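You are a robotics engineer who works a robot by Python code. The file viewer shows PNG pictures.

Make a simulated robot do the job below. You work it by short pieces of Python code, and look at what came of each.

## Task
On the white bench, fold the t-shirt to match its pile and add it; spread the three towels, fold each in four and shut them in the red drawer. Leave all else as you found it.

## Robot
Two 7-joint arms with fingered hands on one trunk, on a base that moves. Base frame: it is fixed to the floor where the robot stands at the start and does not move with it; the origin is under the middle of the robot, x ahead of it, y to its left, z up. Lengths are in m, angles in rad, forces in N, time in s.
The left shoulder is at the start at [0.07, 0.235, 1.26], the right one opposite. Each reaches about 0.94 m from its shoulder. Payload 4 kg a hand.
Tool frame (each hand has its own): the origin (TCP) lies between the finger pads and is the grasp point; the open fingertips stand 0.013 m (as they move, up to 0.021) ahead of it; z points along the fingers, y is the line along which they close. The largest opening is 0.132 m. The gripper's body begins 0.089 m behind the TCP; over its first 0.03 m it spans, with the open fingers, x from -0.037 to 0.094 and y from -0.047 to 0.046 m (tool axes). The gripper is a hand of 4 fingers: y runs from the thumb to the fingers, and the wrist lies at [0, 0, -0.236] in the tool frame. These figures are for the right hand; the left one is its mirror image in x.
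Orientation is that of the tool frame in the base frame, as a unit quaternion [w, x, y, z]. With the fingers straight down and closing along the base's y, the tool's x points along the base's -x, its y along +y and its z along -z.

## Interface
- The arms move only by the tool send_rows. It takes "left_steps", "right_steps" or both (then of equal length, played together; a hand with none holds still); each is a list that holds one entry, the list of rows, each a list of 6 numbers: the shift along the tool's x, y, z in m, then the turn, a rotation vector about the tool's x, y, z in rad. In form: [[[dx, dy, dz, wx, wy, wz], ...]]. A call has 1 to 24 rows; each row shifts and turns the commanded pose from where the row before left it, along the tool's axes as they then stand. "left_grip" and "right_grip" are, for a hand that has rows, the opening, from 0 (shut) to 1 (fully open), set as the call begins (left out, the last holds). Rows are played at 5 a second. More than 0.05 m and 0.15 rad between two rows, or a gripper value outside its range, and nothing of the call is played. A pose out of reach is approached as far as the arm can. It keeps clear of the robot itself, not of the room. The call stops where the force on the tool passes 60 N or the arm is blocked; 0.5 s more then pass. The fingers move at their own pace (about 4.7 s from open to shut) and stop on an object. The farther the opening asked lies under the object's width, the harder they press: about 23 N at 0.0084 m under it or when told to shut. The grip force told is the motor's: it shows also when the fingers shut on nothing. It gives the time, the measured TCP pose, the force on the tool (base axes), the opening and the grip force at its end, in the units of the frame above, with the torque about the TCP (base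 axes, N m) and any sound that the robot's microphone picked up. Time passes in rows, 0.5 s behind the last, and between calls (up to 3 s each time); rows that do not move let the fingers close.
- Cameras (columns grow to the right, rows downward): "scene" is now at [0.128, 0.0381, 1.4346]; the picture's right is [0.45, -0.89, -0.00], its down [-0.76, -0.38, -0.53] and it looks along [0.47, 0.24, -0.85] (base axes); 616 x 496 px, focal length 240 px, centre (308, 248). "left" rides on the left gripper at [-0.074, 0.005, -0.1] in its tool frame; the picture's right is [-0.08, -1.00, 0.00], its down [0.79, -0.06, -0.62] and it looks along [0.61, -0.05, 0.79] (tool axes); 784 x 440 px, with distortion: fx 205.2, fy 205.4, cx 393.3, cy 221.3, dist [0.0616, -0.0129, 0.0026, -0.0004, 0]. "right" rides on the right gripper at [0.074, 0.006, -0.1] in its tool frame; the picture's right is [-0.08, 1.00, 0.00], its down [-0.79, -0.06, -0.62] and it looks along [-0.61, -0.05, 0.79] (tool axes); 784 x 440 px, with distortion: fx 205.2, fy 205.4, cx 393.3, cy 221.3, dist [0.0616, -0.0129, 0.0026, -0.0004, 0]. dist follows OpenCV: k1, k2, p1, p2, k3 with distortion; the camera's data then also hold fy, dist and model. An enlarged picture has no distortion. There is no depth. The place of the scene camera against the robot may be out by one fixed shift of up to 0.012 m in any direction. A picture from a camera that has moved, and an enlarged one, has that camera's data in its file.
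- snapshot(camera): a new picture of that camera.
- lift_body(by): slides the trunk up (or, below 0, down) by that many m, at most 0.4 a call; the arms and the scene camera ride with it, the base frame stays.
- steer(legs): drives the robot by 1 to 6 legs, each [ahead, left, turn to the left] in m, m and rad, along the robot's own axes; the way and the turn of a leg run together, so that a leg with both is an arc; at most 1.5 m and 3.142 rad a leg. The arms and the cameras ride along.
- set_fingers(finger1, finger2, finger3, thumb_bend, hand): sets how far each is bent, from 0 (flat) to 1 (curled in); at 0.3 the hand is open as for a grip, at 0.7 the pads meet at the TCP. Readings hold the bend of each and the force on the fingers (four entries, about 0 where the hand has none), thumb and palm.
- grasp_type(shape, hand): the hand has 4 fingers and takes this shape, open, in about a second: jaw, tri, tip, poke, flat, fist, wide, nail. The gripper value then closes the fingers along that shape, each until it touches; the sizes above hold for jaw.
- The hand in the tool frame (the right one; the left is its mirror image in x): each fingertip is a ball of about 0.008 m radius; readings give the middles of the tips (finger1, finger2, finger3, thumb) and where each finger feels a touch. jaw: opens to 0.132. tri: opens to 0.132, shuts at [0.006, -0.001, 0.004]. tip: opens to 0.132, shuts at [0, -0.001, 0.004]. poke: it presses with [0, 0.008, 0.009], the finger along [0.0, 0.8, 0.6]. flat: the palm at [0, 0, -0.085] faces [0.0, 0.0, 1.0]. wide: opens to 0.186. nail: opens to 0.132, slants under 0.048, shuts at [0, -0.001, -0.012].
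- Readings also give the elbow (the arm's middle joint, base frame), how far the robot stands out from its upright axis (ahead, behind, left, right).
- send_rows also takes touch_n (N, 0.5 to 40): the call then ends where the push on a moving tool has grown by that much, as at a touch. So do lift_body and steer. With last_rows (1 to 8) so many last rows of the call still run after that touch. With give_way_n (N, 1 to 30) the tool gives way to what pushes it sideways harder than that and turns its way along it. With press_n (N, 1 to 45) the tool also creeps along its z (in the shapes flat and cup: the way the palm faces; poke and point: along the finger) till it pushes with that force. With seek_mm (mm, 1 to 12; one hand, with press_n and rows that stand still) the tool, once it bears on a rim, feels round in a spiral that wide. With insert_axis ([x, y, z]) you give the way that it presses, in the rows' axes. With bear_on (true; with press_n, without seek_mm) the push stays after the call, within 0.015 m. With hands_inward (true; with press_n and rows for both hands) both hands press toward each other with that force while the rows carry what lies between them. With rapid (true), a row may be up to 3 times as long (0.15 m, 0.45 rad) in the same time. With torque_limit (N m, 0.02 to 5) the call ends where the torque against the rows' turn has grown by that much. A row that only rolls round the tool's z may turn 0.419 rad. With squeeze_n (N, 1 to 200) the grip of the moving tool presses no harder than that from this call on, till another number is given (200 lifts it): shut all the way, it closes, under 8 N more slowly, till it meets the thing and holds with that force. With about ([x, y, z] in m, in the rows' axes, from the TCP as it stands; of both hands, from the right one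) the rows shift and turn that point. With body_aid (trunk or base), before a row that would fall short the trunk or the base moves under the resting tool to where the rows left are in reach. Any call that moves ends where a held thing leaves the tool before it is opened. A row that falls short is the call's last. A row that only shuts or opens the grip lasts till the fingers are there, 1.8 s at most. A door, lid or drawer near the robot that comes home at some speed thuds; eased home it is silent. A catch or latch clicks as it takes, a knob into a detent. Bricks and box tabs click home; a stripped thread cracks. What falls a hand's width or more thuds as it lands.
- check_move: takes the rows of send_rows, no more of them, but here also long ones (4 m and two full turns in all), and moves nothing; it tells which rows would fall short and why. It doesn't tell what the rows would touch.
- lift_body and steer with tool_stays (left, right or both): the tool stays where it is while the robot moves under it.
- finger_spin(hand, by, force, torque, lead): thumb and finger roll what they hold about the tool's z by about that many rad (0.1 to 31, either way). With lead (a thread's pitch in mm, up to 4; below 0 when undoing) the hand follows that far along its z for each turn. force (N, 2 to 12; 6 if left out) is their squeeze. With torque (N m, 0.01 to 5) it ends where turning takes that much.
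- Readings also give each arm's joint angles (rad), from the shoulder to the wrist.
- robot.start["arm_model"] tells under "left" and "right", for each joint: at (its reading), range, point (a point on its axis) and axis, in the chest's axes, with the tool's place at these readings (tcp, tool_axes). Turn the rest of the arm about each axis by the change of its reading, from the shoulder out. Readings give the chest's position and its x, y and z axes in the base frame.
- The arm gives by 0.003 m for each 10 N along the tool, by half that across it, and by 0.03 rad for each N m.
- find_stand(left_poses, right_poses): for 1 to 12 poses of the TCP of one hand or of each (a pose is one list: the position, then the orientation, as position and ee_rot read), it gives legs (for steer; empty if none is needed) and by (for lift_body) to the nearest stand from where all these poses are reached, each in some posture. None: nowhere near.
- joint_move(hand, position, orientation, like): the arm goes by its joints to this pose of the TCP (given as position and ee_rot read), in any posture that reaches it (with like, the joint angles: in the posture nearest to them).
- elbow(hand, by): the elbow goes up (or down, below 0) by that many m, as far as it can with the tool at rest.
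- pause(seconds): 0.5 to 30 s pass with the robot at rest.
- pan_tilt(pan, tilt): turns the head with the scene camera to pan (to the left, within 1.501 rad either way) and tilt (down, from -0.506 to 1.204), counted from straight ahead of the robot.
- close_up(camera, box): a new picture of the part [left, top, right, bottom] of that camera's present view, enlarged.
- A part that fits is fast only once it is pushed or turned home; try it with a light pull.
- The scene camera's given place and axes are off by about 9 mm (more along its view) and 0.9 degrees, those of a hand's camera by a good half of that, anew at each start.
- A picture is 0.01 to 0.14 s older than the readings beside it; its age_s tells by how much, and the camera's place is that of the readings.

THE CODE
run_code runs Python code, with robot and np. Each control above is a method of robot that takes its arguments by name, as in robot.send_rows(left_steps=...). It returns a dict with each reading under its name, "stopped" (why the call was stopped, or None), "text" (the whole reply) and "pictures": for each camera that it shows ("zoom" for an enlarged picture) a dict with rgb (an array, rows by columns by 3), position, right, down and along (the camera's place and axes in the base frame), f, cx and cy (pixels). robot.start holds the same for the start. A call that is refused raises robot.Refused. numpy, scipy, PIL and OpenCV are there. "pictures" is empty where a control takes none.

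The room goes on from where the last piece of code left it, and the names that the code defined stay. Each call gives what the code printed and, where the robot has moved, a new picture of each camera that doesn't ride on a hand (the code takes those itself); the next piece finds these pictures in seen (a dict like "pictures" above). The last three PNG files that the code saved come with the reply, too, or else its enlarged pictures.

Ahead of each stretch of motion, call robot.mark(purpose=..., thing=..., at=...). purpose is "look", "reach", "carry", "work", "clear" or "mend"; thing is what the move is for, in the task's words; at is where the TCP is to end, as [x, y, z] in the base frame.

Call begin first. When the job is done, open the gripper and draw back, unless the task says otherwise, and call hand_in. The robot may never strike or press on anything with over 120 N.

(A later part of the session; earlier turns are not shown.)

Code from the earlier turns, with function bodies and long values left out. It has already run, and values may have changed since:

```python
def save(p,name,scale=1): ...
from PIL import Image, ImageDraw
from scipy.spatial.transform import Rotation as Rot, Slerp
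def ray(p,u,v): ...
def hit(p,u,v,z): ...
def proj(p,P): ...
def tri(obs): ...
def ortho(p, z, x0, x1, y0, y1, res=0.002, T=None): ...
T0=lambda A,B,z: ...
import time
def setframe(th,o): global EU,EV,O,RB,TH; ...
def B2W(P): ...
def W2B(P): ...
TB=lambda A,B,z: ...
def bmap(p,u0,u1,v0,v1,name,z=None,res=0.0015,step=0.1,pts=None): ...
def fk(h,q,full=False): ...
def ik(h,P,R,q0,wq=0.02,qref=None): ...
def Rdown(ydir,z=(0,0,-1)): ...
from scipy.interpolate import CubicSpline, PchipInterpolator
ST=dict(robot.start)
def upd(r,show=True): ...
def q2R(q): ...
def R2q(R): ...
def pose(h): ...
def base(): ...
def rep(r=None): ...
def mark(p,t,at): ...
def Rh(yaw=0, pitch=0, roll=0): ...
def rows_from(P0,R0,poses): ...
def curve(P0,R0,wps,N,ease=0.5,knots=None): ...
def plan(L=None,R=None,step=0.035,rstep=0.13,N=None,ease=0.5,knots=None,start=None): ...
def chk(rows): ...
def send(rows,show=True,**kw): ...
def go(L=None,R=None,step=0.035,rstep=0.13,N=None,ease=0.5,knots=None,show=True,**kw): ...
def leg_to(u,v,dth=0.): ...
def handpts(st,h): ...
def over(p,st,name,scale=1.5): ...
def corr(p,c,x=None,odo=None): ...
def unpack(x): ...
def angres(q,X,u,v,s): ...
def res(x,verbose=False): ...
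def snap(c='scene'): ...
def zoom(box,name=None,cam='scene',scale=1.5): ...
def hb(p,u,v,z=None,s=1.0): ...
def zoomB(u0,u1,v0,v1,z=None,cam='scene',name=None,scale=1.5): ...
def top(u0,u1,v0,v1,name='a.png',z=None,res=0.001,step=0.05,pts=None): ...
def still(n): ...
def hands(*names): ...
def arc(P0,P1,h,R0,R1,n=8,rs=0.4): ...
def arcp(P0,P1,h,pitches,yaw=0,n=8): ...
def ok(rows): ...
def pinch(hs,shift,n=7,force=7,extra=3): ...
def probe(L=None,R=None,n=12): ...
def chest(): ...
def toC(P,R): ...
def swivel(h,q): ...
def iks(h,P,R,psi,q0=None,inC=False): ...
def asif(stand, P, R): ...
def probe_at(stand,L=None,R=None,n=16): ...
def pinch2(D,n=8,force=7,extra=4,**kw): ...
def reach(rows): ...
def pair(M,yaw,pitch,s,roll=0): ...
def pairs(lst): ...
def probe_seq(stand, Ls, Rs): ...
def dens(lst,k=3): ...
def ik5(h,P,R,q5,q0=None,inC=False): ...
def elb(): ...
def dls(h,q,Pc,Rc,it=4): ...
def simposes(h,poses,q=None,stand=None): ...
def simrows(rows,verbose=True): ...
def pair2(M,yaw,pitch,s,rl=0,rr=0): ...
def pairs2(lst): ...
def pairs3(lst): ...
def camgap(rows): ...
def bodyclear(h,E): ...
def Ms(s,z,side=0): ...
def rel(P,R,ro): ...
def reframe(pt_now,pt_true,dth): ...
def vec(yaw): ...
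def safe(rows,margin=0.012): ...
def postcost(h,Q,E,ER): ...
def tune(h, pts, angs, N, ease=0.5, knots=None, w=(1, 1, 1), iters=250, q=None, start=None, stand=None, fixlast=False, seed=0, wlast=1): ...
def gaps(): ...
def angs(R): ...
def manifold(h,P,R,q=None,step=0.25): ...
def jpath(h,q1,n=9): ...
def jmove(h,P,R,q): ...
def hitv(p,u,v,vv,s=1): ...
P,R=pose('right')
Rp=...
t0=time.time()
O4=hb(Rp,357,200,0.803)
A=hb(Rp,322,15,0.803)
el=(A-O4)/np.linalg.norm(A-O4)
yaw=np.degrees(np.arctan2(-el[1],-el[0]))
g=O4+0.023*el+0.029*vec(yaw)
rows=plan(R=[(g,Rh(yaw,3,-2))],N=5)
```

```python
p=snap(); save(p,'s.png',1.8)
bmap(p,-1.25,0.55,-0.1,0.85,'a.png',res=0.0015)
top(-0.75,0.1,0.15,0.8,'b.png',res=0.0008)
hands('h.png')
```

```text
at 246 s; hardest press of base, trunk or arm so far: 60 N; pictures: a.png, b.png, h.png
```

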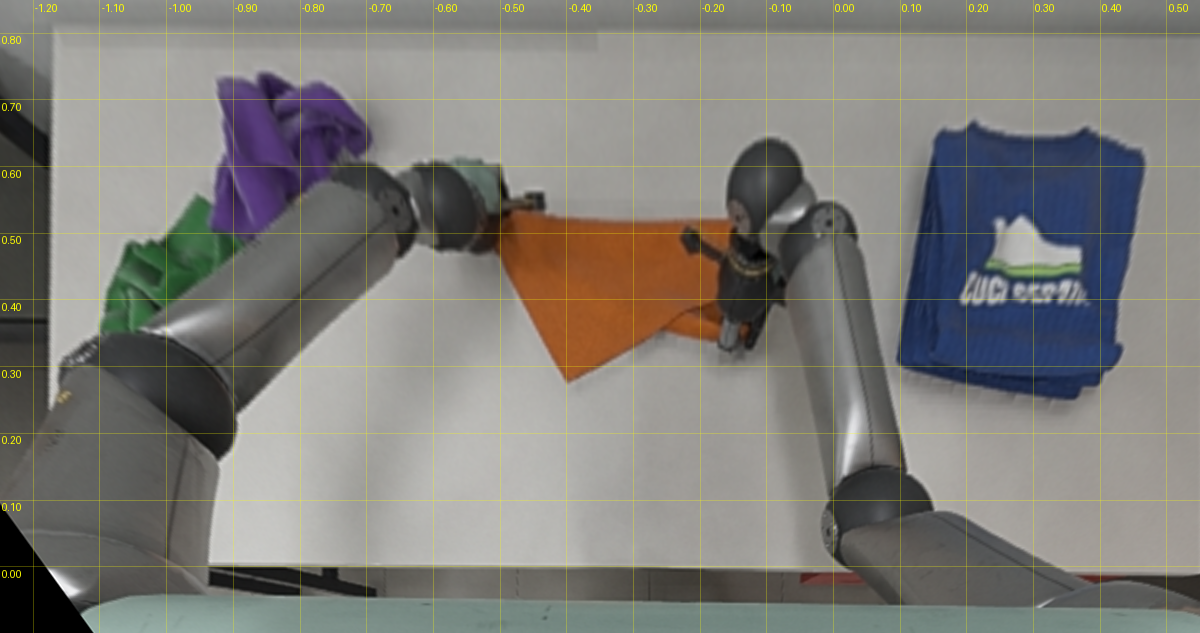

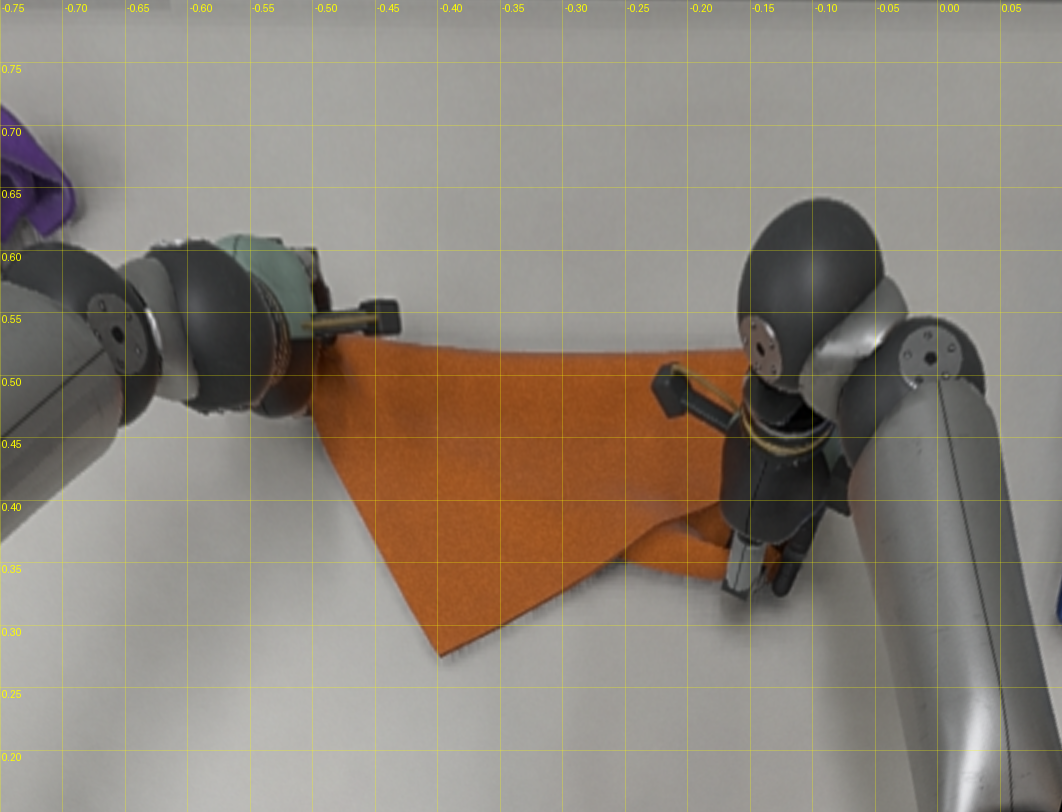

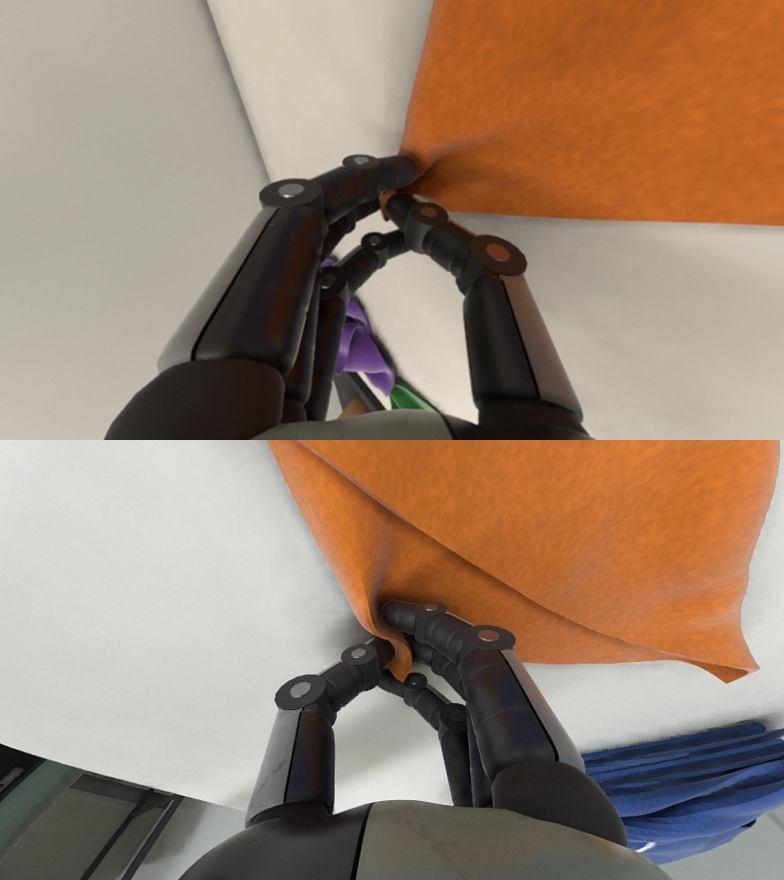

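```python
import time
from scipy.spatial import cKDTree
class Cloth:
    def __init__(s,nx=29,ny=18,Lx=0.45,Ly=0.28,c=0.025,dia=0.021,mu=0.4,mub=0.5):
        s.nx,s.ny=nx,ny; s.h=Lx/(nx-1); s.dia=dia; s.mu=mu; s.mub=mub
        I,J=np.meshgrid(np.arange(nx),np.arange(ny),indexing='ij'); s.I,s.J=I.ravel(),J.ravel()
        s.U=np.c_[s.I*Lx/(nx-1),s.J*Ly/(ny-1)]; ix=np.arange(nx*ny).reshape(nx,ny); s.ix=ix
        E=[(ix[:-1],ix[1:],1.),(ix[:,:-1],ix[:,1:],1.),(ix[:-1,:-1],ix[1:,1:],.2),(ix[1:,:-1],ix[:-1,1:],.2)]
        a=np.concatenate([e[0].ravel() for e in E]); b=np.concatenate([e[1].ravel() for e in E]); s.k=np.concatenate([np.full(e[0].size,e[2]) for e in E])*2e6
        import scipy.sparse as sp
        n=nx*ny; m=len(a); s.D=sp.csr_matrix((np.r_[np.ones(m),-np.ones(m)],(np.r_[np.arange(m),np.arange(m)],np.r_[b,a])),shape=(m,n)); s.DT=s.D.T.tocsr(); s.L0=np.linalg.norm(s.U[a]-s.U[b],axis=1)
        T=[(ix[:-2],ix[1:-1],ix[2:],1.),(ix[:,:-2],ix[:,1:-1],ix[:,2:],1.),(ix[:-2,:-2],ix[1:-1,1:-1],ix[2:,2:],.35),(ix[2:,:-2],ix[1:-1,1:-1],ix[:-2,2:],.35)]
        K=0
        for p,q,r,w in T:
            m=p.size; B=sp.csr_matrix((np.r_[np.ones(m),-2*np.ones(m),np.ones(m)]*w,(np.tile(np.arange(m),3),np.r_[p.ravel(),q.ravel(),r.ravel()])),shape=(m,n)); K=K+B.T@B
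        s.K=(K*(9.8*c**3/s.h**4)).tocsr(); s.V=np.zeros((n,3))
    def run(s,T,pins,dt=4e-4,damp=4.):
        n=len(s.X); N=int(T/dt)
        for it in range(N):
            X,V=s.X,s.V
            if it%25==0:
                pr=cKDTree(X).query_pairs(s.dia+0.008,output_type='ndarray'); pr=pr[np.linalg.norm(s.U[pr[:,0]]-s.U[pr[:,1]],axis=1)>0.04]
            d=s.D@X; l=np.linalg.norm(d,axis=1); e=d/l[:,None]
            F=-s.DT@(e*(s.k*(l-s.L0)+60*np.sum((s.D@V)*e,1))[:,None])-s.K@X-damp*V; F[:,2]-=9.8
            if len(pr):
                d=X[pr[:,1]]-X[pr[:,0]]; l=np.linalg.norm(d,axis=1); k=l<s.dia
                if k.any():
                    p=pr[k]; e=d[k]/l[k,None]; fn=3e4*(s.dia-l[k]); dv=V[p[:,1]]-V[p[:,0]]; vt=dv-e*np.sum(dv*e,1)[:,None]; sv=np.linalg.norm(vt,axis=1)+1e-9
                    f=e*fn[:,None]-vt*np.minimum(s.mu*fn/sv,300)[:,None]
                    for a in range(3): F[:,a]+=np.bincount(p[:,1],f[:,a],n)-np.bincount(p[:,0],f[:,a],n)
            V+=F*dt
            k=(X[:,2]+V[:,2]*dt<0.8)
            dvz=((0.8-X[k,2])/dt-V[k,2]); V[k,2]+=dvz; sv=np.linalg.norm(V[k,:2],axis=1)+1e-9; V[k,:2]*=np.maximum(0,1-s.mub*dvz/sv)[:,None]
            for i,f in pins.items(): V[i]=(f((it+1)/N)-X[i])/dt
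            X+=V*dt
    def draw(s,az=0,el=60,size=330,ctr=(-0.28,0.42,0.95),sc=430):
        a,e=np.radians(az),np.radians(el); r=np.array([np.cos(a),np.sin(a),0]); f=np.array([-np.sin(a)*np.cos(e),np.cos(a)*np.cos(e),-np.sin(e)]); up=np.cross(r,f)
        Y=s.X-ctr; P=np.c_[size/2+sc*Y@r,size/2-sc*Y@up]; dep=Y@f; im=Image.new('RGB',(size,size),'white'); d=ImageDraw.Draw(im)
        ix=s.ix; Q=np.c_[ix[:-1,:-1].ravel(),ix[1:,:-1].ravel(),ix[1:,1:].ravel(),ix[:-1,1:].ravel()]
        for q in Q[np.argsort(-dep[Q].mean(1))]:
            nn=np.cross(s.X[q[2]]-s.X[q[0]],s.X[q[3]]-s.X[q[1]]); c=nn@f/np.linalg.norm(nn); g=0.45+0.55*abs(c)
            d.polygon([tuple(P[i]) for i in q],fill=tuple(int(g*x) for x in((255,150,40) if c<0 else (90,150,255))),outline=(60,60,60))
        return np.asarray(im)
def mk(c=0.025,mu=0.4):
    C=Cloth(c=c,mu=mu); U=C.U; dg=np.array([0.45,0.28]); dg/=np.linalg.norm(dg); nr=np.array([-dg[1],dg[0]])
    a=U@dg; b=U@nr; r=0.011
    w=np.where(abs(b)<np.pi*r/2,r*np.cos(b/r),-(abs(b)-np.pi*r/2)); z=np.where(abs(b)<np.pi*r/2,r+r*np.sin(b/r),np.where(b>0,2*r,0))
    C.X=np.c_[-0.525+a,0.52+w,0.8+z]; iL,iR=C.ix[1,1],C.ix[-3,1]
    L0,R0=C.X[iL].copy(),C.X[iR].copy(); L1,R1=np.array([-0.5,0.51,0.84]),np.array([-0.141,0.345,0.815])
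    C.run(0.6,{iL:lambda t:L0+(L1-L0)*min(1,2*t),iR:lambda t:R0+(R1-R0)*min(1,2*t)}); C.iL,C.iR=iL,iR; return C
def cmove(C,Ls,Rs,T):
    fl=PchipInterpolator(np.linspace(0,1,len(Ls)+1),np.vstack([C.X[C.iL],Ls])); fr=PchipInterpolator(np.linspace(0,1,len(Rs)+1),np.vstack([C.X[C.iR],Rs]))
    tt=np.linspace(0,1,2001); s_=(1-np.cos(np.pi*np.minimum(1,tt*1.2)))/2; A,B=fl(s_),fr(s_)
    g=lambda M:(lambda t:M[int(t*2000)]+(M[min(2000,int(t*2000)+1)]-M[int(t*2000)])*(t*2000%1))
    C.run(T*1.2,{C.iL:g(A),C.iR:g(B)})
t0=time.time(); C=mk(); ims=[C.draw(0,89),C.draw(0,40)]
cmove(C,[[-0.46,0.48,1.15]],[[-0.07,0.46,1.15]],2.); ims+=[C.draw(0,30),C.draw(70,20)]
print(time.time()-t0)
Image.fromarray(np.hstack(ims)).save('c.png')
zoomB(-0.33,-0.08,0.28,0.48,name='z.png')
```

```text
1.6345665454864502
at 246 s; hardest press of base, trunk or arm so far: 60 N; pictures: c.png, z.png
```

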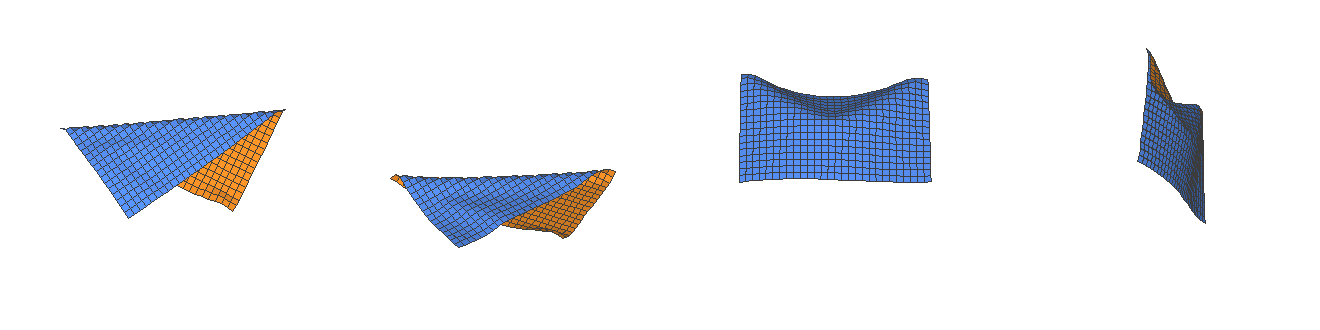

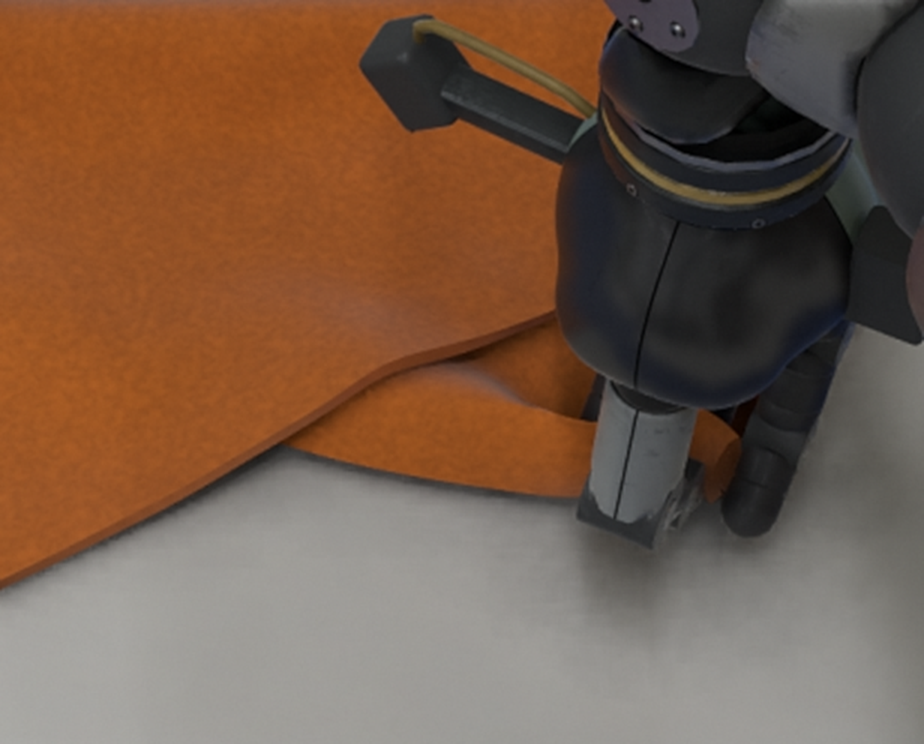

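```python
paths={'level':([[-0.46,0.48,1.15]],[[-0.07,0.46,1.15]]),
 'lead':([[-0.44,0.52,1.12],[-0.44,0.50,1.18],[-0.46,0.48,1.15]],[[-0.21,0.33,0.87],[-0.16,0.28,1.02],[-0.07,0.46,1.15]]),
 'wave':([[-0.38,0.52,1.19],[-0.38,0.55,1.2],[-0.46,0.48,1.15]],[[-0.29,0.31,0.875],[-0.27,0.2,1.07],[-0.07,0.46,1.15]]),
 'rightlead':([[-0.46,0.5,0.9],[-0.45,0.5,1.05],[-0.46,0.48,1.15]],[[-0.13,0.42,1.09],[-0.1,0.48,1.22],[-0.07,0.46,1.15]])}
rowsim=[]
for nm,(Ls,Rs) in paths.items():
    ims=[]
    for c,mu in[(0.025,0.8),(0.025,1.5),(0.017,0.4),(0.017,1.0),(0.035,1.0)]:
        C=mk(c,mu); cmove(C,Ls,Rs,4.); ims.append(C.draw(20,25,260,sc=380))
    rowsim.append(np.hstack(ims))
Image.fromarray(np.vstack(rowsim)).save('c.png')
```

```text
at 246 s; hardest press of base, trunk or arm so far: 60 N; pictures: c.png
```

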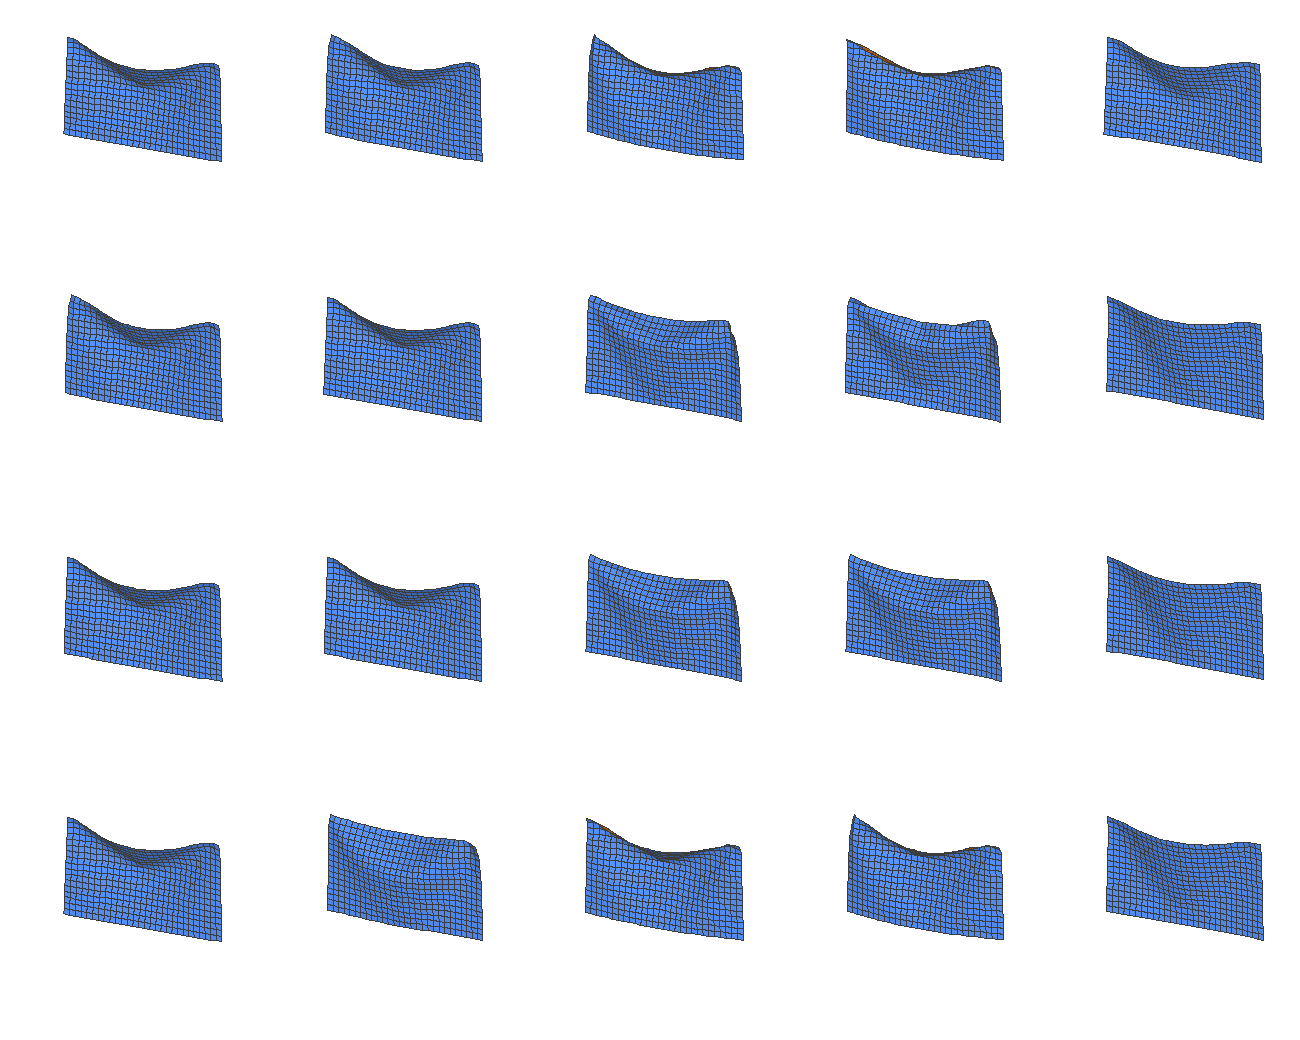

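```python
rowsim=[]
for nm in('level','lead'):
    Ls,Rs=paths[nm]; C=mk(0.02,1.0)
    fl=PchipInterpolator(np.linspace(0,1,len(Ls)+1),np.vstack([C.X[C.iL],Ls])); fr=PchipInterpolator(np.linspace(0,1,len(Rs)+1),np.vstack([C.X[C.iR],Rs]))
    a=[];b=[]
    for t in np.linspace(0,1,7)[1:]:
        cmove(C,[fl(t)],[fr(t)],1.); a.append(C.draw(0,30,230,sc=380)); b.append(C.draw(65,15,230,sc=380))
    rowsim+=[np.hstack(a),np.hstack(b)]
Image.fromarray(np.vstack(rowsim)).save('c.png')
```

```text
at 246 s; hardest press of base, trunk or arm so far: 60 N; pictures: c.png
```

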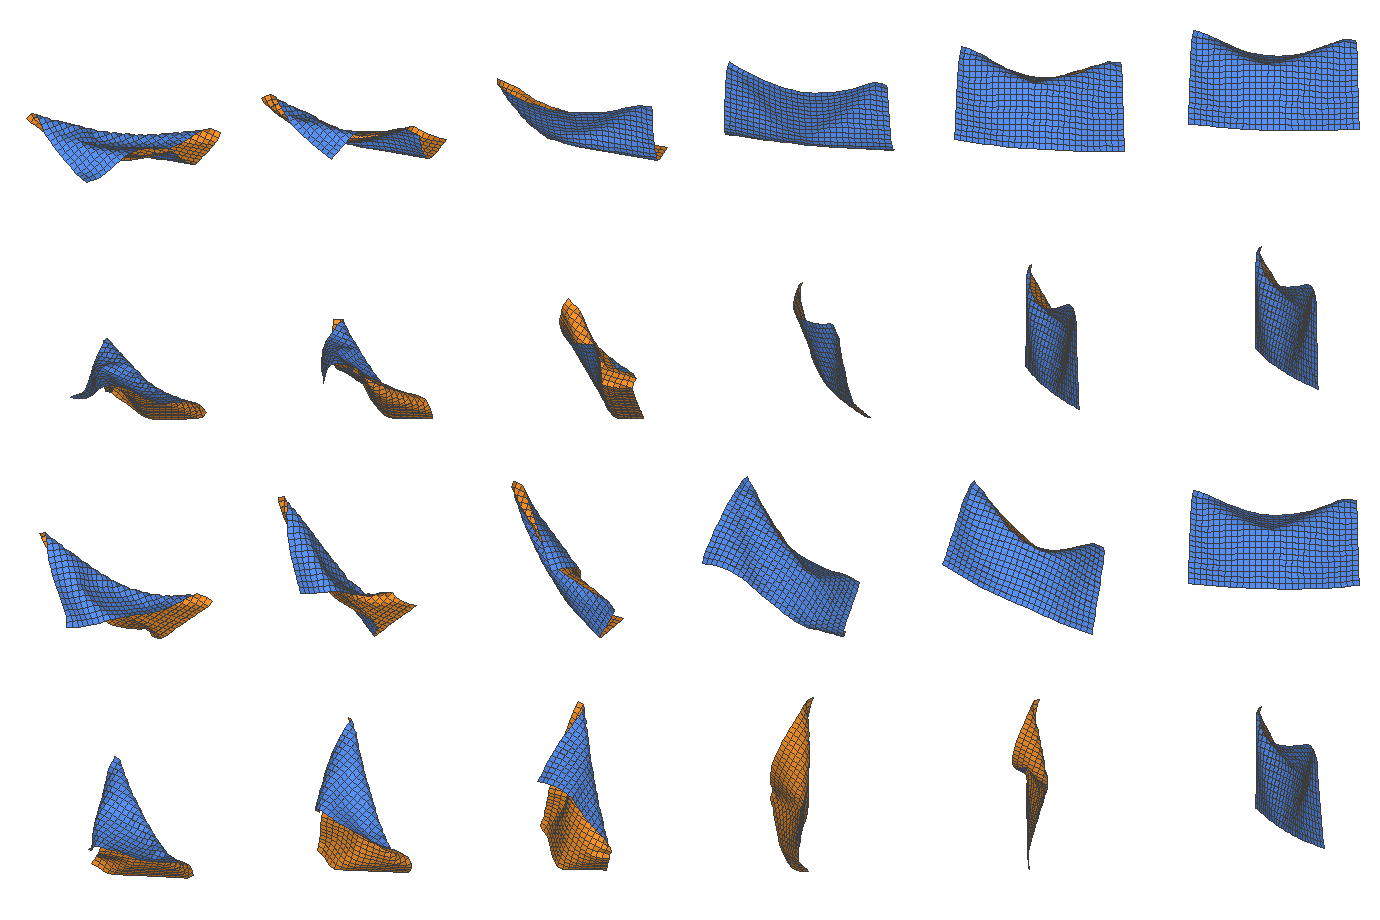

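```python
Lp=[[-0.445,0.51,1.08],[-0.425,0.50,1.16],[-0.415,0.48,1.13]]; Rp=[[-0.175,0.335,0.86],[-0.11,0.32,1.0],[-0.02,0.48,1.13]]
kn=[0,0.36,0.66,1]; N=22
wl=tune('left',Lp,[(-10,45,0),(-8,50,0),(0,45,0)],N,0.5,kn,iters=200)
wr=tune('right',Rp,[(-27,12,0),(-18,30,0),(0,45,0)],N,0.5,kn,iters=200)
rows=plan(L=wl,R=wr,N=N,knots=kn)
def spacing(rows):
    ps={}
    for h,rs in rows.items():
        P,R=pose(h); o=[]
        for r_ in rs:
            P=P+R@np.array(r_[:3]); R=R@Rot.from_rotvec(r_[3:]).as_matrix(); o.append(P)
        ps[h]=np.array(o)
    return np.linalg.norm(ps['left']-ps['right'],axis=1).round(3)
print(spacing(rows)); print(safe(rows))
```

```text
left cost 0.06 [[-10.0, 46.0, -0.0], [-8.0, 50.0, -0.0], [-1.0, 47.0, -2.0]] end q [ 1.11  0.58 -0.9   1.63 -1.23 -0.92  2.05]
right cost 0.20 [[-22.0, 19.0, 1.0], [-19.0, 35.0, -0.0], [-5.0, 48.0, -4.0]] end q [ 0.62  0.26 -0.19  1.71 -0.68 -1.44  0.97]
[0.387 0.381 0.377 0.375 0.376 0.379 0.384 0.388 0.391 0.394 0.396 0.397 0.397 0.396 0.392 0.387 0.383 0.38  0.381 0.384 0.389 0.395]
  sim left min q2 0.57 (row 1), min|elbow y| 0.398, min q6 -0.92, max q4 1.63, q5 -1.23..-0.42, err 0.0000, low elbow 1.17 end [ 1.11  0.58 -0.9   1.63 -1.23 -0.92  2.05]
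  sim right min q2 -0.05 (row 1), min|elbow y| 0.213, min q6 -1.73, max q4 2.03, q5 -0.68..-0.52, err 0.0000, low elbow 1.05 end [ 0.62  0.26 -0.19  1.71 -0.68 -1.44  0.97]
  clear {'left': 0.039, 'right': 0.027} camgap 0.193
22 rows: every row is in reach
left fingertips at the last pose, as now bent (base frame): [[0.756, 0.948, 1.129], [0.765, 0.975, 1.136], [0.738, 0.991, 1.124], [0.749, 0.97, 1.127]]
right fingertips at the last pose, as now bent (base frame): [[0.872, 0.621, 1.124], [0.885, 0.6, 1.132], [0.872, 0.574, 1.12], [0.87, 0.597, 1.117]]
True
at 246 s; hardest press of base, trunk or arm so far: 60 N; pictures: scene
```

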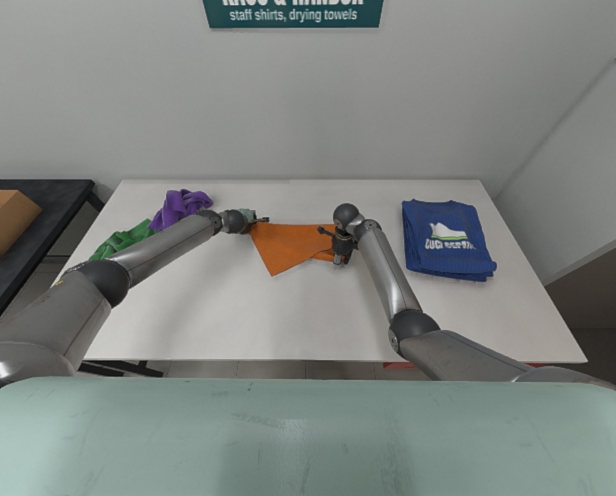

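```python
mark('work','orange towel: lift by two corners to spread it',Rp[-1])
send(rows); gaps()
zoomB(-0.6,0.15,0.2,0.7,z=0.98,name='z.png',scale=1.2); hands('h.png')
```

```text
t=251.2 stopped=None base=[-0.261 -0.258 -0.012] chestz=1.364
  l P=[-0.4136  0.4791  1.1294] y=[0.02 0.68 0.73] z=[ 0.05  0.73 -0.68] F=[ 0.4 -0.   1.4] op=0.0000 gf=22.7 ff=[0.0, 0.1, 0.0, 0.0, 0.1, 0.1] q=[ 1.13  0.59 -0.93  1.66 -1.23 -0.91  2.08]
  r P=[-0.0215  0.4799  1.1258] y=[0.06 0.66 0.75] z=[ 0.14  0.73 -0.66] F=[-0.1 -0.9  0.3] op=0.0000 gf=22.9 ff=[0.0, 0.0, 0.1, 0.0, 0.0, 0.1] q=[ 0.6   0.25 -0.19  1.73 -0.64 -1.45  0.94]
   left joints allow a turn about the tool's z of [5.76, -4.189]
   right joints allow a turn about the tool's z of [4.189, -5.411]
   hardest press of base, trunk or arm so far 60 N
   stops so far 1
left gap 0.0197 [-0.0007  0.0151 -0.0081 -0.0036]
right gap 0.0210 [-0.0014  0.0154 -0.0105 -0.0049]
at 252 s; hardest press of base, trunk or arm so far: 60 N; pictures: scene, z.png, h.png
```

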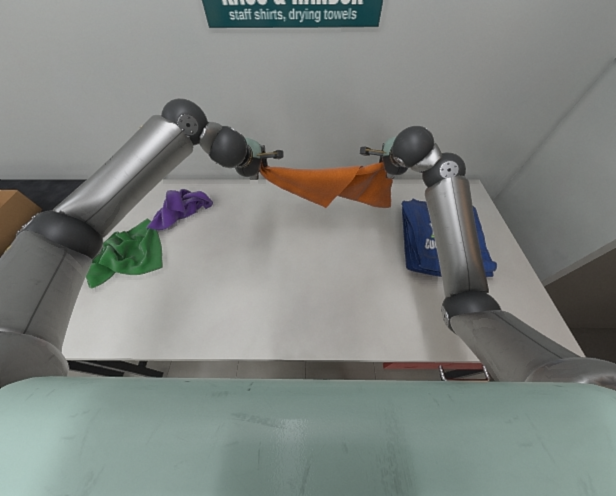

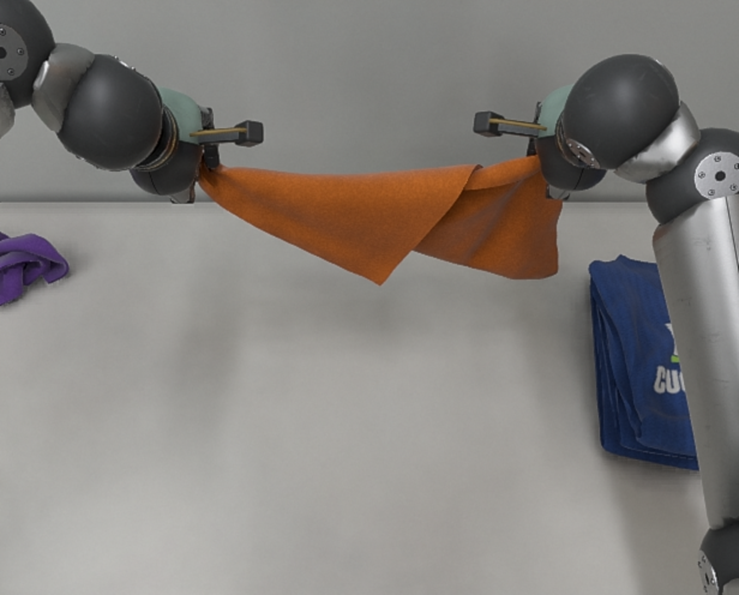

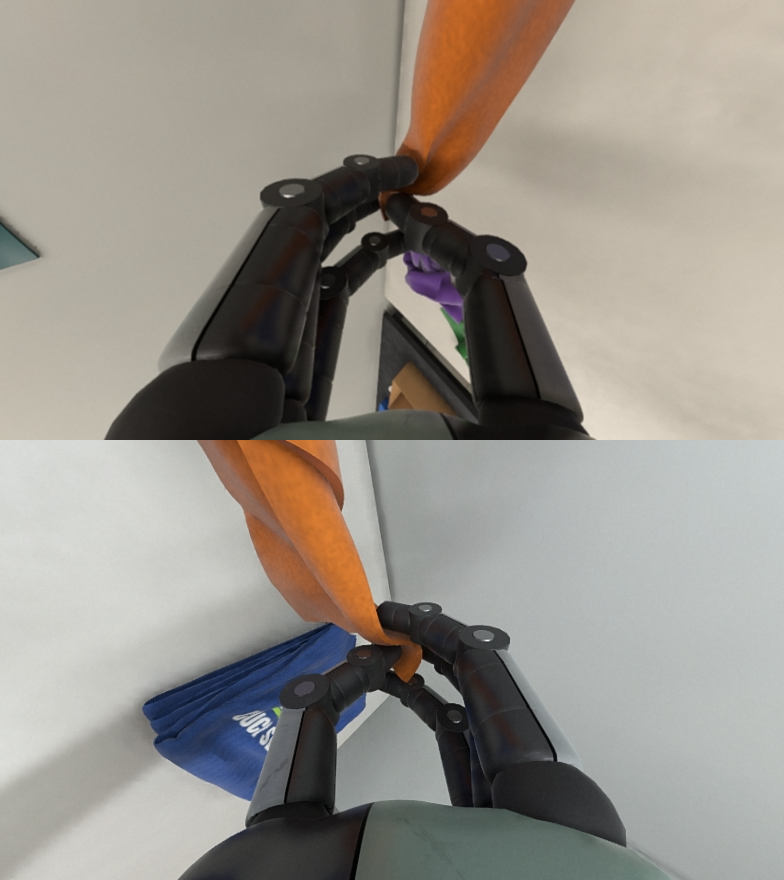

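```python
def run2(s,T,pins,dt=4e-4,damp=3.):
    n=len(s.X); N=int(T/dt)
    if not hasattr(s,'S'): s.S=np.zeros((n*n,3)); s.key=np.zeros(0,int); s.ts=np.zeros((0,3))
    for it in range(N):
        X,V=s.X,s.V
        if it%20==0:
            pr=cKDTree(X).query_pairs(s.dia+0.008,output_type='ndarray'); pr=pr[np.linalg.norm(s.U[pr[:,0]]-s.U[pr[:,1]],axis=1)>0.036]
            s.S[s.key]=s.ts; key=pr[:,0]*n+pr[:,1]; s.ts=s.S[key]; s.S[s.key]=0; s.key=key
        d=s.D@X; l=np.linalg.norm(d,axis=1); e=d/l[:,None]
        F=-s.DT@(e*(s.k*(l-s.L0)+60*np.sum((s.D@V)*e,1))[:,None])-s.K@X-damp*V; F[:,2]-=9.8
        if len(pr):
            d=X[pr[:,1]]-X[pr[:,0]]; l=np.linalg.norm(d,axis=1); e=d/l[:,None]; fn=1e5*np.maximum(0,s.dia-l)
            dv=V[pr[:,1]]-V[pr[:,0]]; ts=s.ts+dv*dt; ts-=e*np.sum(ts*e,1)[:,None]; m=np.linalg.norm(ts,axis=1)*1e5+1e-9; ts*=np.minimum(1,s.mu*fn/m)[:,None]; s.ts=ts
            f=e*(fn-60*(fn>0)*np.sum(dv*e,1))[:,None]-1e5*ts
            for a in range(3): F[:,a]+=np.bincount(pr[:,1],f[:,a],n)-np.bincount(pr[:,0],f[:,a],n)
        V+=F*dt
        k=(X[:,2]+V[:,2]*dt<0.8)
        dvz=((0.8-X[k,2])/dt-V[k,2]); V[k,2]+=dvz; sv=np.linalg.norm(V[k,:2],axis=1)+1e-9; V[k,:2]*=np.maximum(0,1-s.mub*dvz/sv)[:,None]
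        for i,f in pins.items(): V[i]=(f((it+1)/N)-X[i])/dt
        X+=V*dt
Cloth.run=run2
import copy
def mk(c=0.025,mu=0.4):
    C=Cloth(c=c,mu=mu,Lx=0.44,Ly=0.28,dia=0.018); U=C.U; dg=np.array([0.44,0.28]); dg/=np.linalg.norm(dg); nr=np.array([-dg[1],dg[0]])
    a=U@dg; b=U@nr; r=0.011
    w=np.where(abs(b)<np.pi*r/2,r*np.cos(b/r),-(abs(b)-np.pi*r/2)); z=np.where(abs(b)<np.pi*r/2,r+r*np.sin(b/r),np.where(b>0,2*r,0))
    C.X=np.c_[-0.525+a,0.52+w,0.8+z]; iL,iR=C.ix[1,1],C.ix[-3,1]
    L0,R0=C.X[iL].copy(),C.X[iR].copy(); L1,R1=np.array([-0.5,0.51,0.84]),np.array([-0.141,0.345,0.815])
    C.run(0.6,{iL:lambda t:L0+(L1-L0)*min(1,2*t),iR:lambda t:R0+(R1-R0)*min(1,2*t)}); C.iL,C.iR=iL,iR; return C
CS={}; ims=[]
for c,mu in[(0.025,0.3),(0.025,0.8),(0.018,0.3),(0.018,0.8),(0.013,0.8)]:
    C=mk(c,mu); cmove(C,Lp,Rp,4.); CS[c,mu]=C; ims.append(C.draw(0,28,260,sc=420))
Image.fromarray(np.hstack(ims)).save('c.png')
```

```text
at 252 s; hardest press of base, trunk or arm so far: 60 N; pictures: c.png
```

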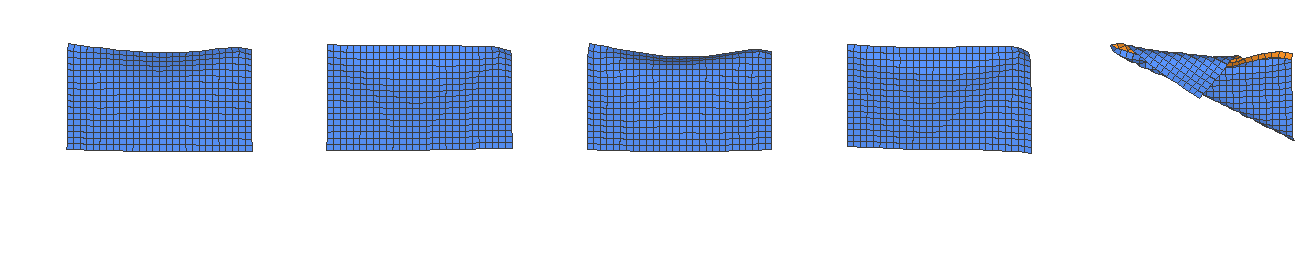

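```python
CS={}; ims=[]
for c,mu in[(0.013,0.8),(0.013,1.5),(0.011,1.0),(0.015,1.5)]:
    C=mk(c,mu); cmove(C,[[-0.46,0.5,0.95],Lp[-1]],[[-0.09,0.38,0.95],Rp[-1]],3.); del C.S; CS[c,mu]=C; ims.append(C.draw(0,28,220,sc=380))
rowsim=[np.hstack(ims)]
L0_,R0_=Lp[-1],Rp[-1]
man={'slack':[([[-0.32,0.48,1.17]],[[-0.115,0.48,1.17]],1.2),([L0_],[R0_],1.2)],
 'wave':[([[-0.36,0.5,1.22],[-0.3,0.52,1.27]],[[-0.08,0.42,0.99],[-0.24,0.40,0.92]],2.),([[-0.36,0.52,1.22],L0_],[[-0.15,0.25,1.04],R0_],2.)],
 'wavefar':[([[-0.36,0.45,1.22],[-0.3,0.4,1.27]],[[-0.08,0.5,0.99],[-0.24,0.5,0.92]],2.),([[-0.36,0.45,1.22],L0_],[[-0.08,0.48,1.0],R0_],2.)],
 'righthigh':[([[-0.38,0.48,1.0],[-0.25,0.48,0.93]],[[-0.08,0.48,1.22],[-0.15,0.48,1.28]],2.),([[-0.38,0.48,1.0],L0_],[[-0.08,0.48,1.22],R0_],2.)]}
for nm,seq in man.items():
    ims=[]
    for k,C0 in CS.items():
        C=copy.deepcopy(C0)
        for Ls,Rs,T in seq: cmove(C,Ls,Rs,T)
        ims.append(C.draw(0,28,220,sc=380))
    rowsim.append(np.hstack(ims))
Image.fromarray(np.vstack(rowsim)).save('c.png')
```

```text
at 252 s; hardest press of base, trunk or arm so far: 60 N; pictures: c.png
```

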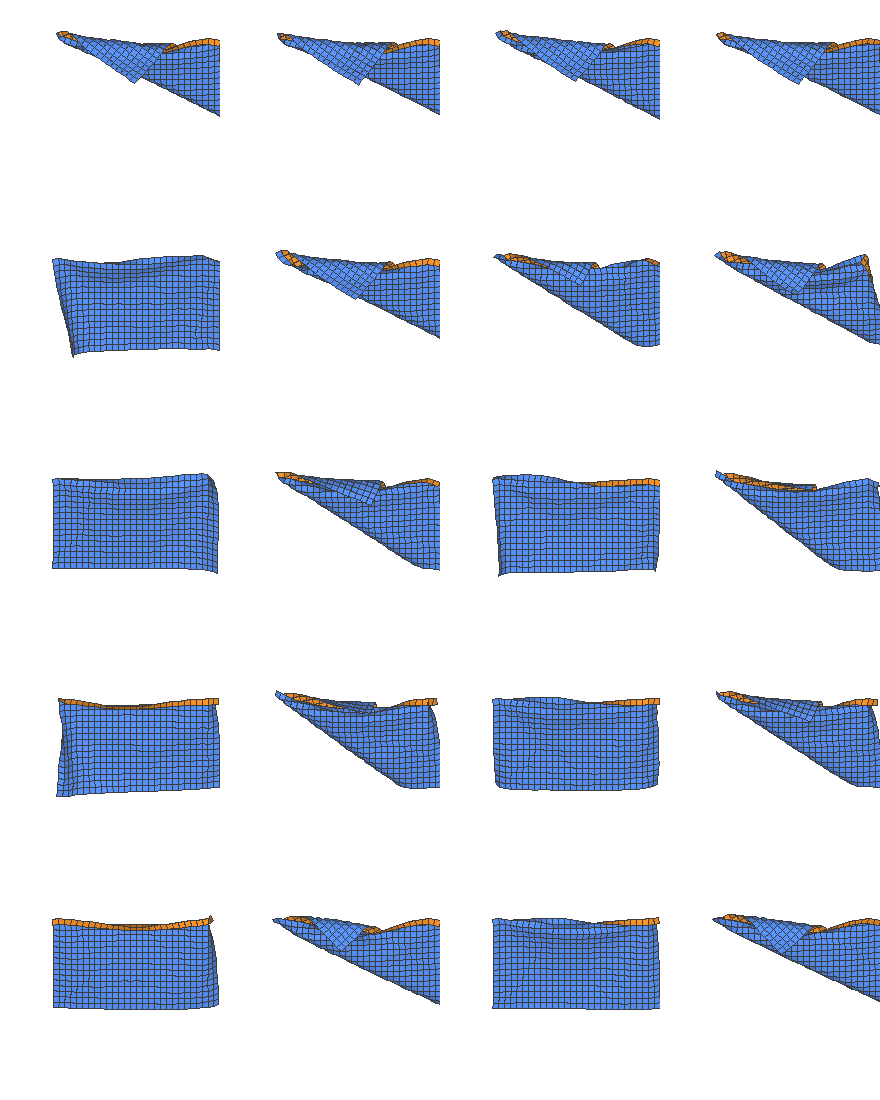

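```python
def cshake(C,d,f,n,dR=None):
    L0,R0=C.X[C.iL].copy(),C.X[C.iR].copy(); d=np.array(d,float); dR=d if dR is None else np.array(dR,float); T=n/f
    g=lambda t:(1-np.cos(2*np.pi*n*t))/2
    C.run(T,{C.iL:lambda t:L0+d*g(t),C.iR:lambda t:R0+dR*g(t)},damp=2.); C.run(0.8,{C.iL:lambda t:L0,C.iR:lambda t:R0})
def flap(C):
    # how high the free corner O3 hangs: about 0.26 below the edge when shed
    return round(C.X[C.iL,2]-C.X[C.ix[0,-1],2],2),round(C.X[C.ix[0,-1],0]-C.X[C.iL,0],2)
tests={'v shake .12':lambda C:cshake(C,[0,-0.12,0],1.25,3),
 'v shake .2':lambda C:cshake(C,[0,-0.2,0],1.25,2),
 'z shake .2':lambda C:cshake(C,[0,0,0.2],1.25,3),
 'z shake .08 2.5':lambda C:cshake(C,[0,0,0.08],2.5,4),
 'vz shake':lambda C:cshake(C,[0,-0.15,0.15],1.25,2),
 'vz2 shake':lambda C:cshake(C,[0,0.15,0.15],1.25,2),
 'squeeze shake':lambda C:cshake(C,[0.09,0,0],1.25,3,[-0.09,0,0]),
 'drag away':lambda C:(cmove(C,[[-0.415,0.25,1.1],[-0.415,0.3,0.92],[-0.415,0.55,0.86]],[[-0.02,0.25,1.1],[-0.02,0.3,0.92],[-0.02,0.55,0.86]],3),cmove(C,[L0_],[R0_],1.5)),
 'wave steep':lambda C:(cmove(C,[[-0.36,0.5,1.22],[-0.25,0.52,1.29]],[[-0.08,0.42,0.99],[-0.26,0.42,0.915]],2.),cmove(C,[[-0.28,0.55,1.2],[-0.36,0.55,1.15],L0_],[[-0.3,0.22,1.0],[-0.15,0.22,1.13],R0_],3.)),
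}
for nm,f in tests.items():
    o=[]
    for k,C0 in CS.items():
        C=copy.deepcopy(C0); f(C); o.append(flap(C))
    print(nm,o)
print([flap(C) for C in CS.values()])
```

```text
v shake .12 [(np.float64(0.26), np.float64(-0.01)), (np.float64(0.09), np.float64(0.21)), (np.float64(0.06), np.float64(0.2)), (np.float64(0.09), np.float64(0.21))]
v shake .2 [(np.float64(0.26), np.float64(-0.01)), (np.float64(0.07), np.float64(0.2)), (np.float64(0.26), np.float64(-0.0)), (np.float64(0.06), np.float64(0.21))]
z shake .2 [(np.float64(0.26), np.float64(-0.01)), (np.float64(0.09), np.float64(0.2)), (np.float64(0.06), np.float64(0.2)), (np.float64(0.07), np.float64(0.21))]
z shake .08 2.5 [(np.float64(0.26), np.float64(-0.01)), (np.float64(0.23), np.float64(0.04)), (np.float64(0.24), np.float64(0.03)), (np.float64(0.25), np.float64(0.04))]
vz shake [(np.float64(0.25), np.float64(-0.01)), (np.float64(0.08), np.float64(0.21)), (np.float64(0.17), np.float64(0.1)), (np.float64(0.08), np.float64(0.21))]
vz2 shake [(np.float64(0.26), np.float64(-0.01)), (np.float64(0.07), np.float64(0.21)), (np.float64(0.22), np.float64(0.11)), (np.float64(0.07), np.float64(0.2))]
squeeze shake [(np.float64(0.27), np.float64(-0.01)), (np.float64(0.06), np.float64(0.19)), (np.float64(0.27), np.float64(-0.01)), (np.float64(0.26), np.float64(-0.02))]
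drag away [(np.float64(0.09), np.float64(0.2)), (np.float64(0.11), np.float64(0.21)), (np.float64(0.09), np.float64(0.2)), (np.float64(0.11), np.float64(0.21))]
wave steep [(np.float64(0.27), np.float64(-0.01)), (np.float64(0.27), np.float64(-0.01)), (np.float64(0.27), np.float64(-0.02)), (np.float64(0.27), np.float64(-0.01))]
[(np.float64(0.12), np.float64(0.2)), (np.float64(0.12), np.float64(0.21)), (np.float64(0.11), np.float64(0.2)), (np.float64(0.12), np.float64(0.21))]
at 252 s; hardest press of base, trunk or arm so far: 60 N; pictures: none, as the robot has not moved
```

```python
def flap(C): return float(round(C.X[C.iL,2]-C.X[C.ix[0,-1],2],2))
def seq(*S):
    def f(C):
        for Ls,Rs,T in S: cmove(C,Ls,Rs,T)
    return f
tests={
 'v1 straight':seq(([[-0.30,0.52,1.25]],[[-0.28,0.40,0.95]],2.),([L0_],[R0_],2.)),
 'v2 near':seq(([[-0.30,0.52,1.25]],[[-0.28,0.40,0.95]],2.),([[-0.35,0.55,1.18],L0_],[[-0.2,0.25,1.08],R0_],2.6)),
 'v3 near mild':seq(([[-0.33,0.54,1.22]],[[-0.25,0.34,0.97]],2.),([[-0.37,0.55,1.16],L0_],[[-0.16,0.27,1.1],R0_],2.4)),
 'v4 steep straight':seq(([[-0.27,0.5,1.29]],[[-0.28,0.42,0.915]],2.),([L0_],[R0_],2.)),
 'v5 steep':seq(([[-0.27,0.5,1.29]],[[-0.28,0.42,0.915]],2.),([[-0.34,0.54,1.2],L0_],[[-0.22,0.25,1.05],R0_],2.6)),
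 'v6 slack steep':seq(([[-0.28,0.5,1.25]],[[-0.25,0.45,1.02]],2.),([L0_],[R0_],2.)),
}
for nm,f in tests.items():
    o=[]
    for k,C0 in CS.items():
        C=copy.deepcopy(C0); f(C); o.append(flap(C))
    print(nm,o)
```

```text
v1 straight [0.27, 0.26, 0.26, 0.25]
v2 near [0.27, 0.26, 0.27, 0.27]
v3 near mild [0.27, 0.26, 0.26, 0.25]
v4 steep straight [0.26, 0.03, 0.25, 0.18]
v5 steep [0.26, 0.24, 0.27, 0.26]
v6 slack steep [0.27, 0.26, 0.27, 0.26]
at 252 s; hardest press of base, trunk or arm so far: 60 N; pictures: none, as the robot has not moved
```

```python
Lp=[[-0.37,0.50,1.20],[-0.30,0.52,1.25]]; Rp=[[-0.13,0.44,1.03],[-0.26,0.41,0.975]]
kn=[0,0.5,1]; N=12
wl=tune('left',Lp,[(-5,50,0),(-15,55,0)],N,0.5,kn,iters=200)
wr=tune('right',Rp,[(0,40,0),(0,35,10)],N,0.5,kn,iters=200)
rows=plan(L=wl,R=wr,N=N,knots=kn)
print(spacing(rows)); print(safe(rows))
def armpts(h,q):
    c,A=chest(); A=A.T if A[1,0]*np.sin(ST['robot x, y, heading'][2])<0 else A
    p,r,pts,_=fk(h,np.array(q),True); X=[W2B(c+A@x) for x in list(pts)+[p]]
    return np.array(X)
def armdist(ql,qr):
    A,B=armpts('left',ql),armpts('right',qr)
    den=lambda X:np.vstack([X[i]+(X[i+1]-X[i])*np.linspace(0,1,8)[:,None] for i in range(2,len(X)-1)])
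    A,B=den(A),den(B); return np.linalg.norm(A[:,None]-B[None],axis=2).min()
o=simrows(rows,False); print([round(armdist(a,b),3) for a,b in zip(o['left'][0],o['right'][0])])
print(armpts('left',o['left'][0][-1]).round(2)); print(armpts('right',o['right'][0][-1]).round(2))
```

```text
left cost 0.01 [[-7.0, 51.0, -0.0], [-13.0, 55.0, -0.0]] end q [ 1.33  0.37 -0.94  1.47 -1.16 -0.87  1.9 ]
right cost 0.01 [[0.0, 40.0, 0.0], [0.0, 34.0, 10.0]] end q [ 0.49  0.01 -0.45  1.54 -0.58 -1.32  1.01]
[0.38  0.364 0.347 0.329 0.313 0.3   0.291 0.286 0.286 0.289 0.294 0.299]
  sim left min q2 0.37 (row 12), min|elbow y| 0.337, min q6 -0.90, max q4 1.64, q5 -1.26..-1.16, err 0.0000, low elbow 1.26 end [ 1.33  0.37 -0.94  1.47 -1.16 -0.87  1.9 ]
  sim right min q2 0.01 (row 12), min|elbow y| 0.227, min q6 -1.44, max q4 1.72, q5 -0.63..-0.58, err 0.0000, low elbow 1.07 end [ 0.49  0.01 -0.45  1.54 -0.58 -1.32  1.01]
  clear {'left': 0.039, 'right': 0.034} camgap 0.182
12 rows: every row is in reach
left fingertips at the last pose, as now bent (base frame): [[0.827, 0.853, 1.25], [0.84, 0.877, 1.258], [0.818, 0.898, 1.244], [0.824, 0.876, 1.248]]
right fingertips at the last pose, as now bent (base frame): [[0.722, 0.823, 0.976], [0.747, 0.809, 0.978], [0.733, 0.779, 0.966], [0.729, 0.802, 0.971]]
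True
[np.float64(0.362), np.float64(0.351), np.float64(0.337), np.float64(0.321), np.float64(0.303), np.float64(0.286), np.float64(0.272), np.float64(0.261), np.float64(0.25), np.float64(0.243), np.float64(0.237), np.float64(0.234)]
[[-0.42 -0.18  1.36]
 [-0.5  -0.18  1.36]
 [-0.53 -0.09  1.34]
 [-0.59  0.15  1.3 ]
 [-0.41  0.32  1.43]
 [-0.34  0.33  1.39]
 [-0.33  0.38  1.35]
 [-0.3   0.52  1.25]]
[[-0.1  -0.19  1.36]
 [-0.02 -0.19  1.36]
 [-0.02 -0.14  1.27]
 [-0.03 -0.    1.07]
 [-0.15  0.24  1.15]
 [-0.22  0.28  1.17]
 [-0.23  0.31  1.12]
 [-0.26  0.41  0.97]]
at 254 s; hardest press of base, trunk or arm so far: 60 N; pictures: scene
```

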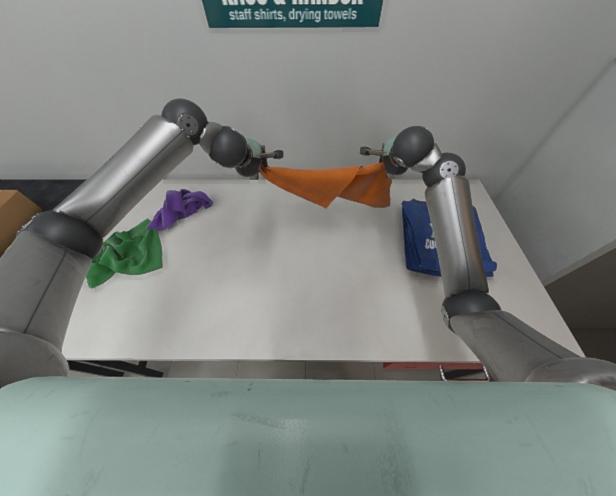

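```python
mark('work','orange towel: tilt to shed the draped corner',Rp[-1])
send(rows); gaps()
zoomB(-0.55,0.0,0.15,0.75,z=1.08,name='z.png',scale=1.2); hands('h.png')
```

```text
t=256.6 stopped=None base=[-0.261 -0.258 -0.012] chestz=1.363
  l P=[-0.3005  0.521   1.2503] y=[0.12 0.56 0.82] z=[ 0.18  0.8  -0.58] F=[-0.3  0.3  0.8] op=0.0000 gf=22.7 ff=[0.1, 0.0, 0.0, 0.1, 0.0, 0.1] q=[ 1.35  0.37 -0.94  1.48 -1.19 -0.88  1.94]
  r P=[-0.2594  0.4091  0.9753] y=[-0.01  0.83  0.56] z=[-0.19  0.55 -0.81] F=[ 1.  -0.5  0.8] op=0.0000 gf=22.5 ff=[0.0, 0.0, 0.1, 0.1, 0.1, 0.0] q=[ 0.48  0.01 -0.44  1.57 -0.61 -1.33  1.02]
   left joints allow a turn about the tool's z of [5.76, -3.84]
   right joints allow a turn about the tool's z of [1.571, -6.109]
   hardest press of base, trunk or arm so far 60 N
   stops so far 1
left gap 0.0197 [-0.0007  0.0151 -0.0081 -0.0036]
right gap 0.0200 [-0.0028  0.0146 -0.0105 -0.0049]
at 257 s; hardest press of base, trunk or arm so far: 60 N; pictures: scene, z.png, h.png
```

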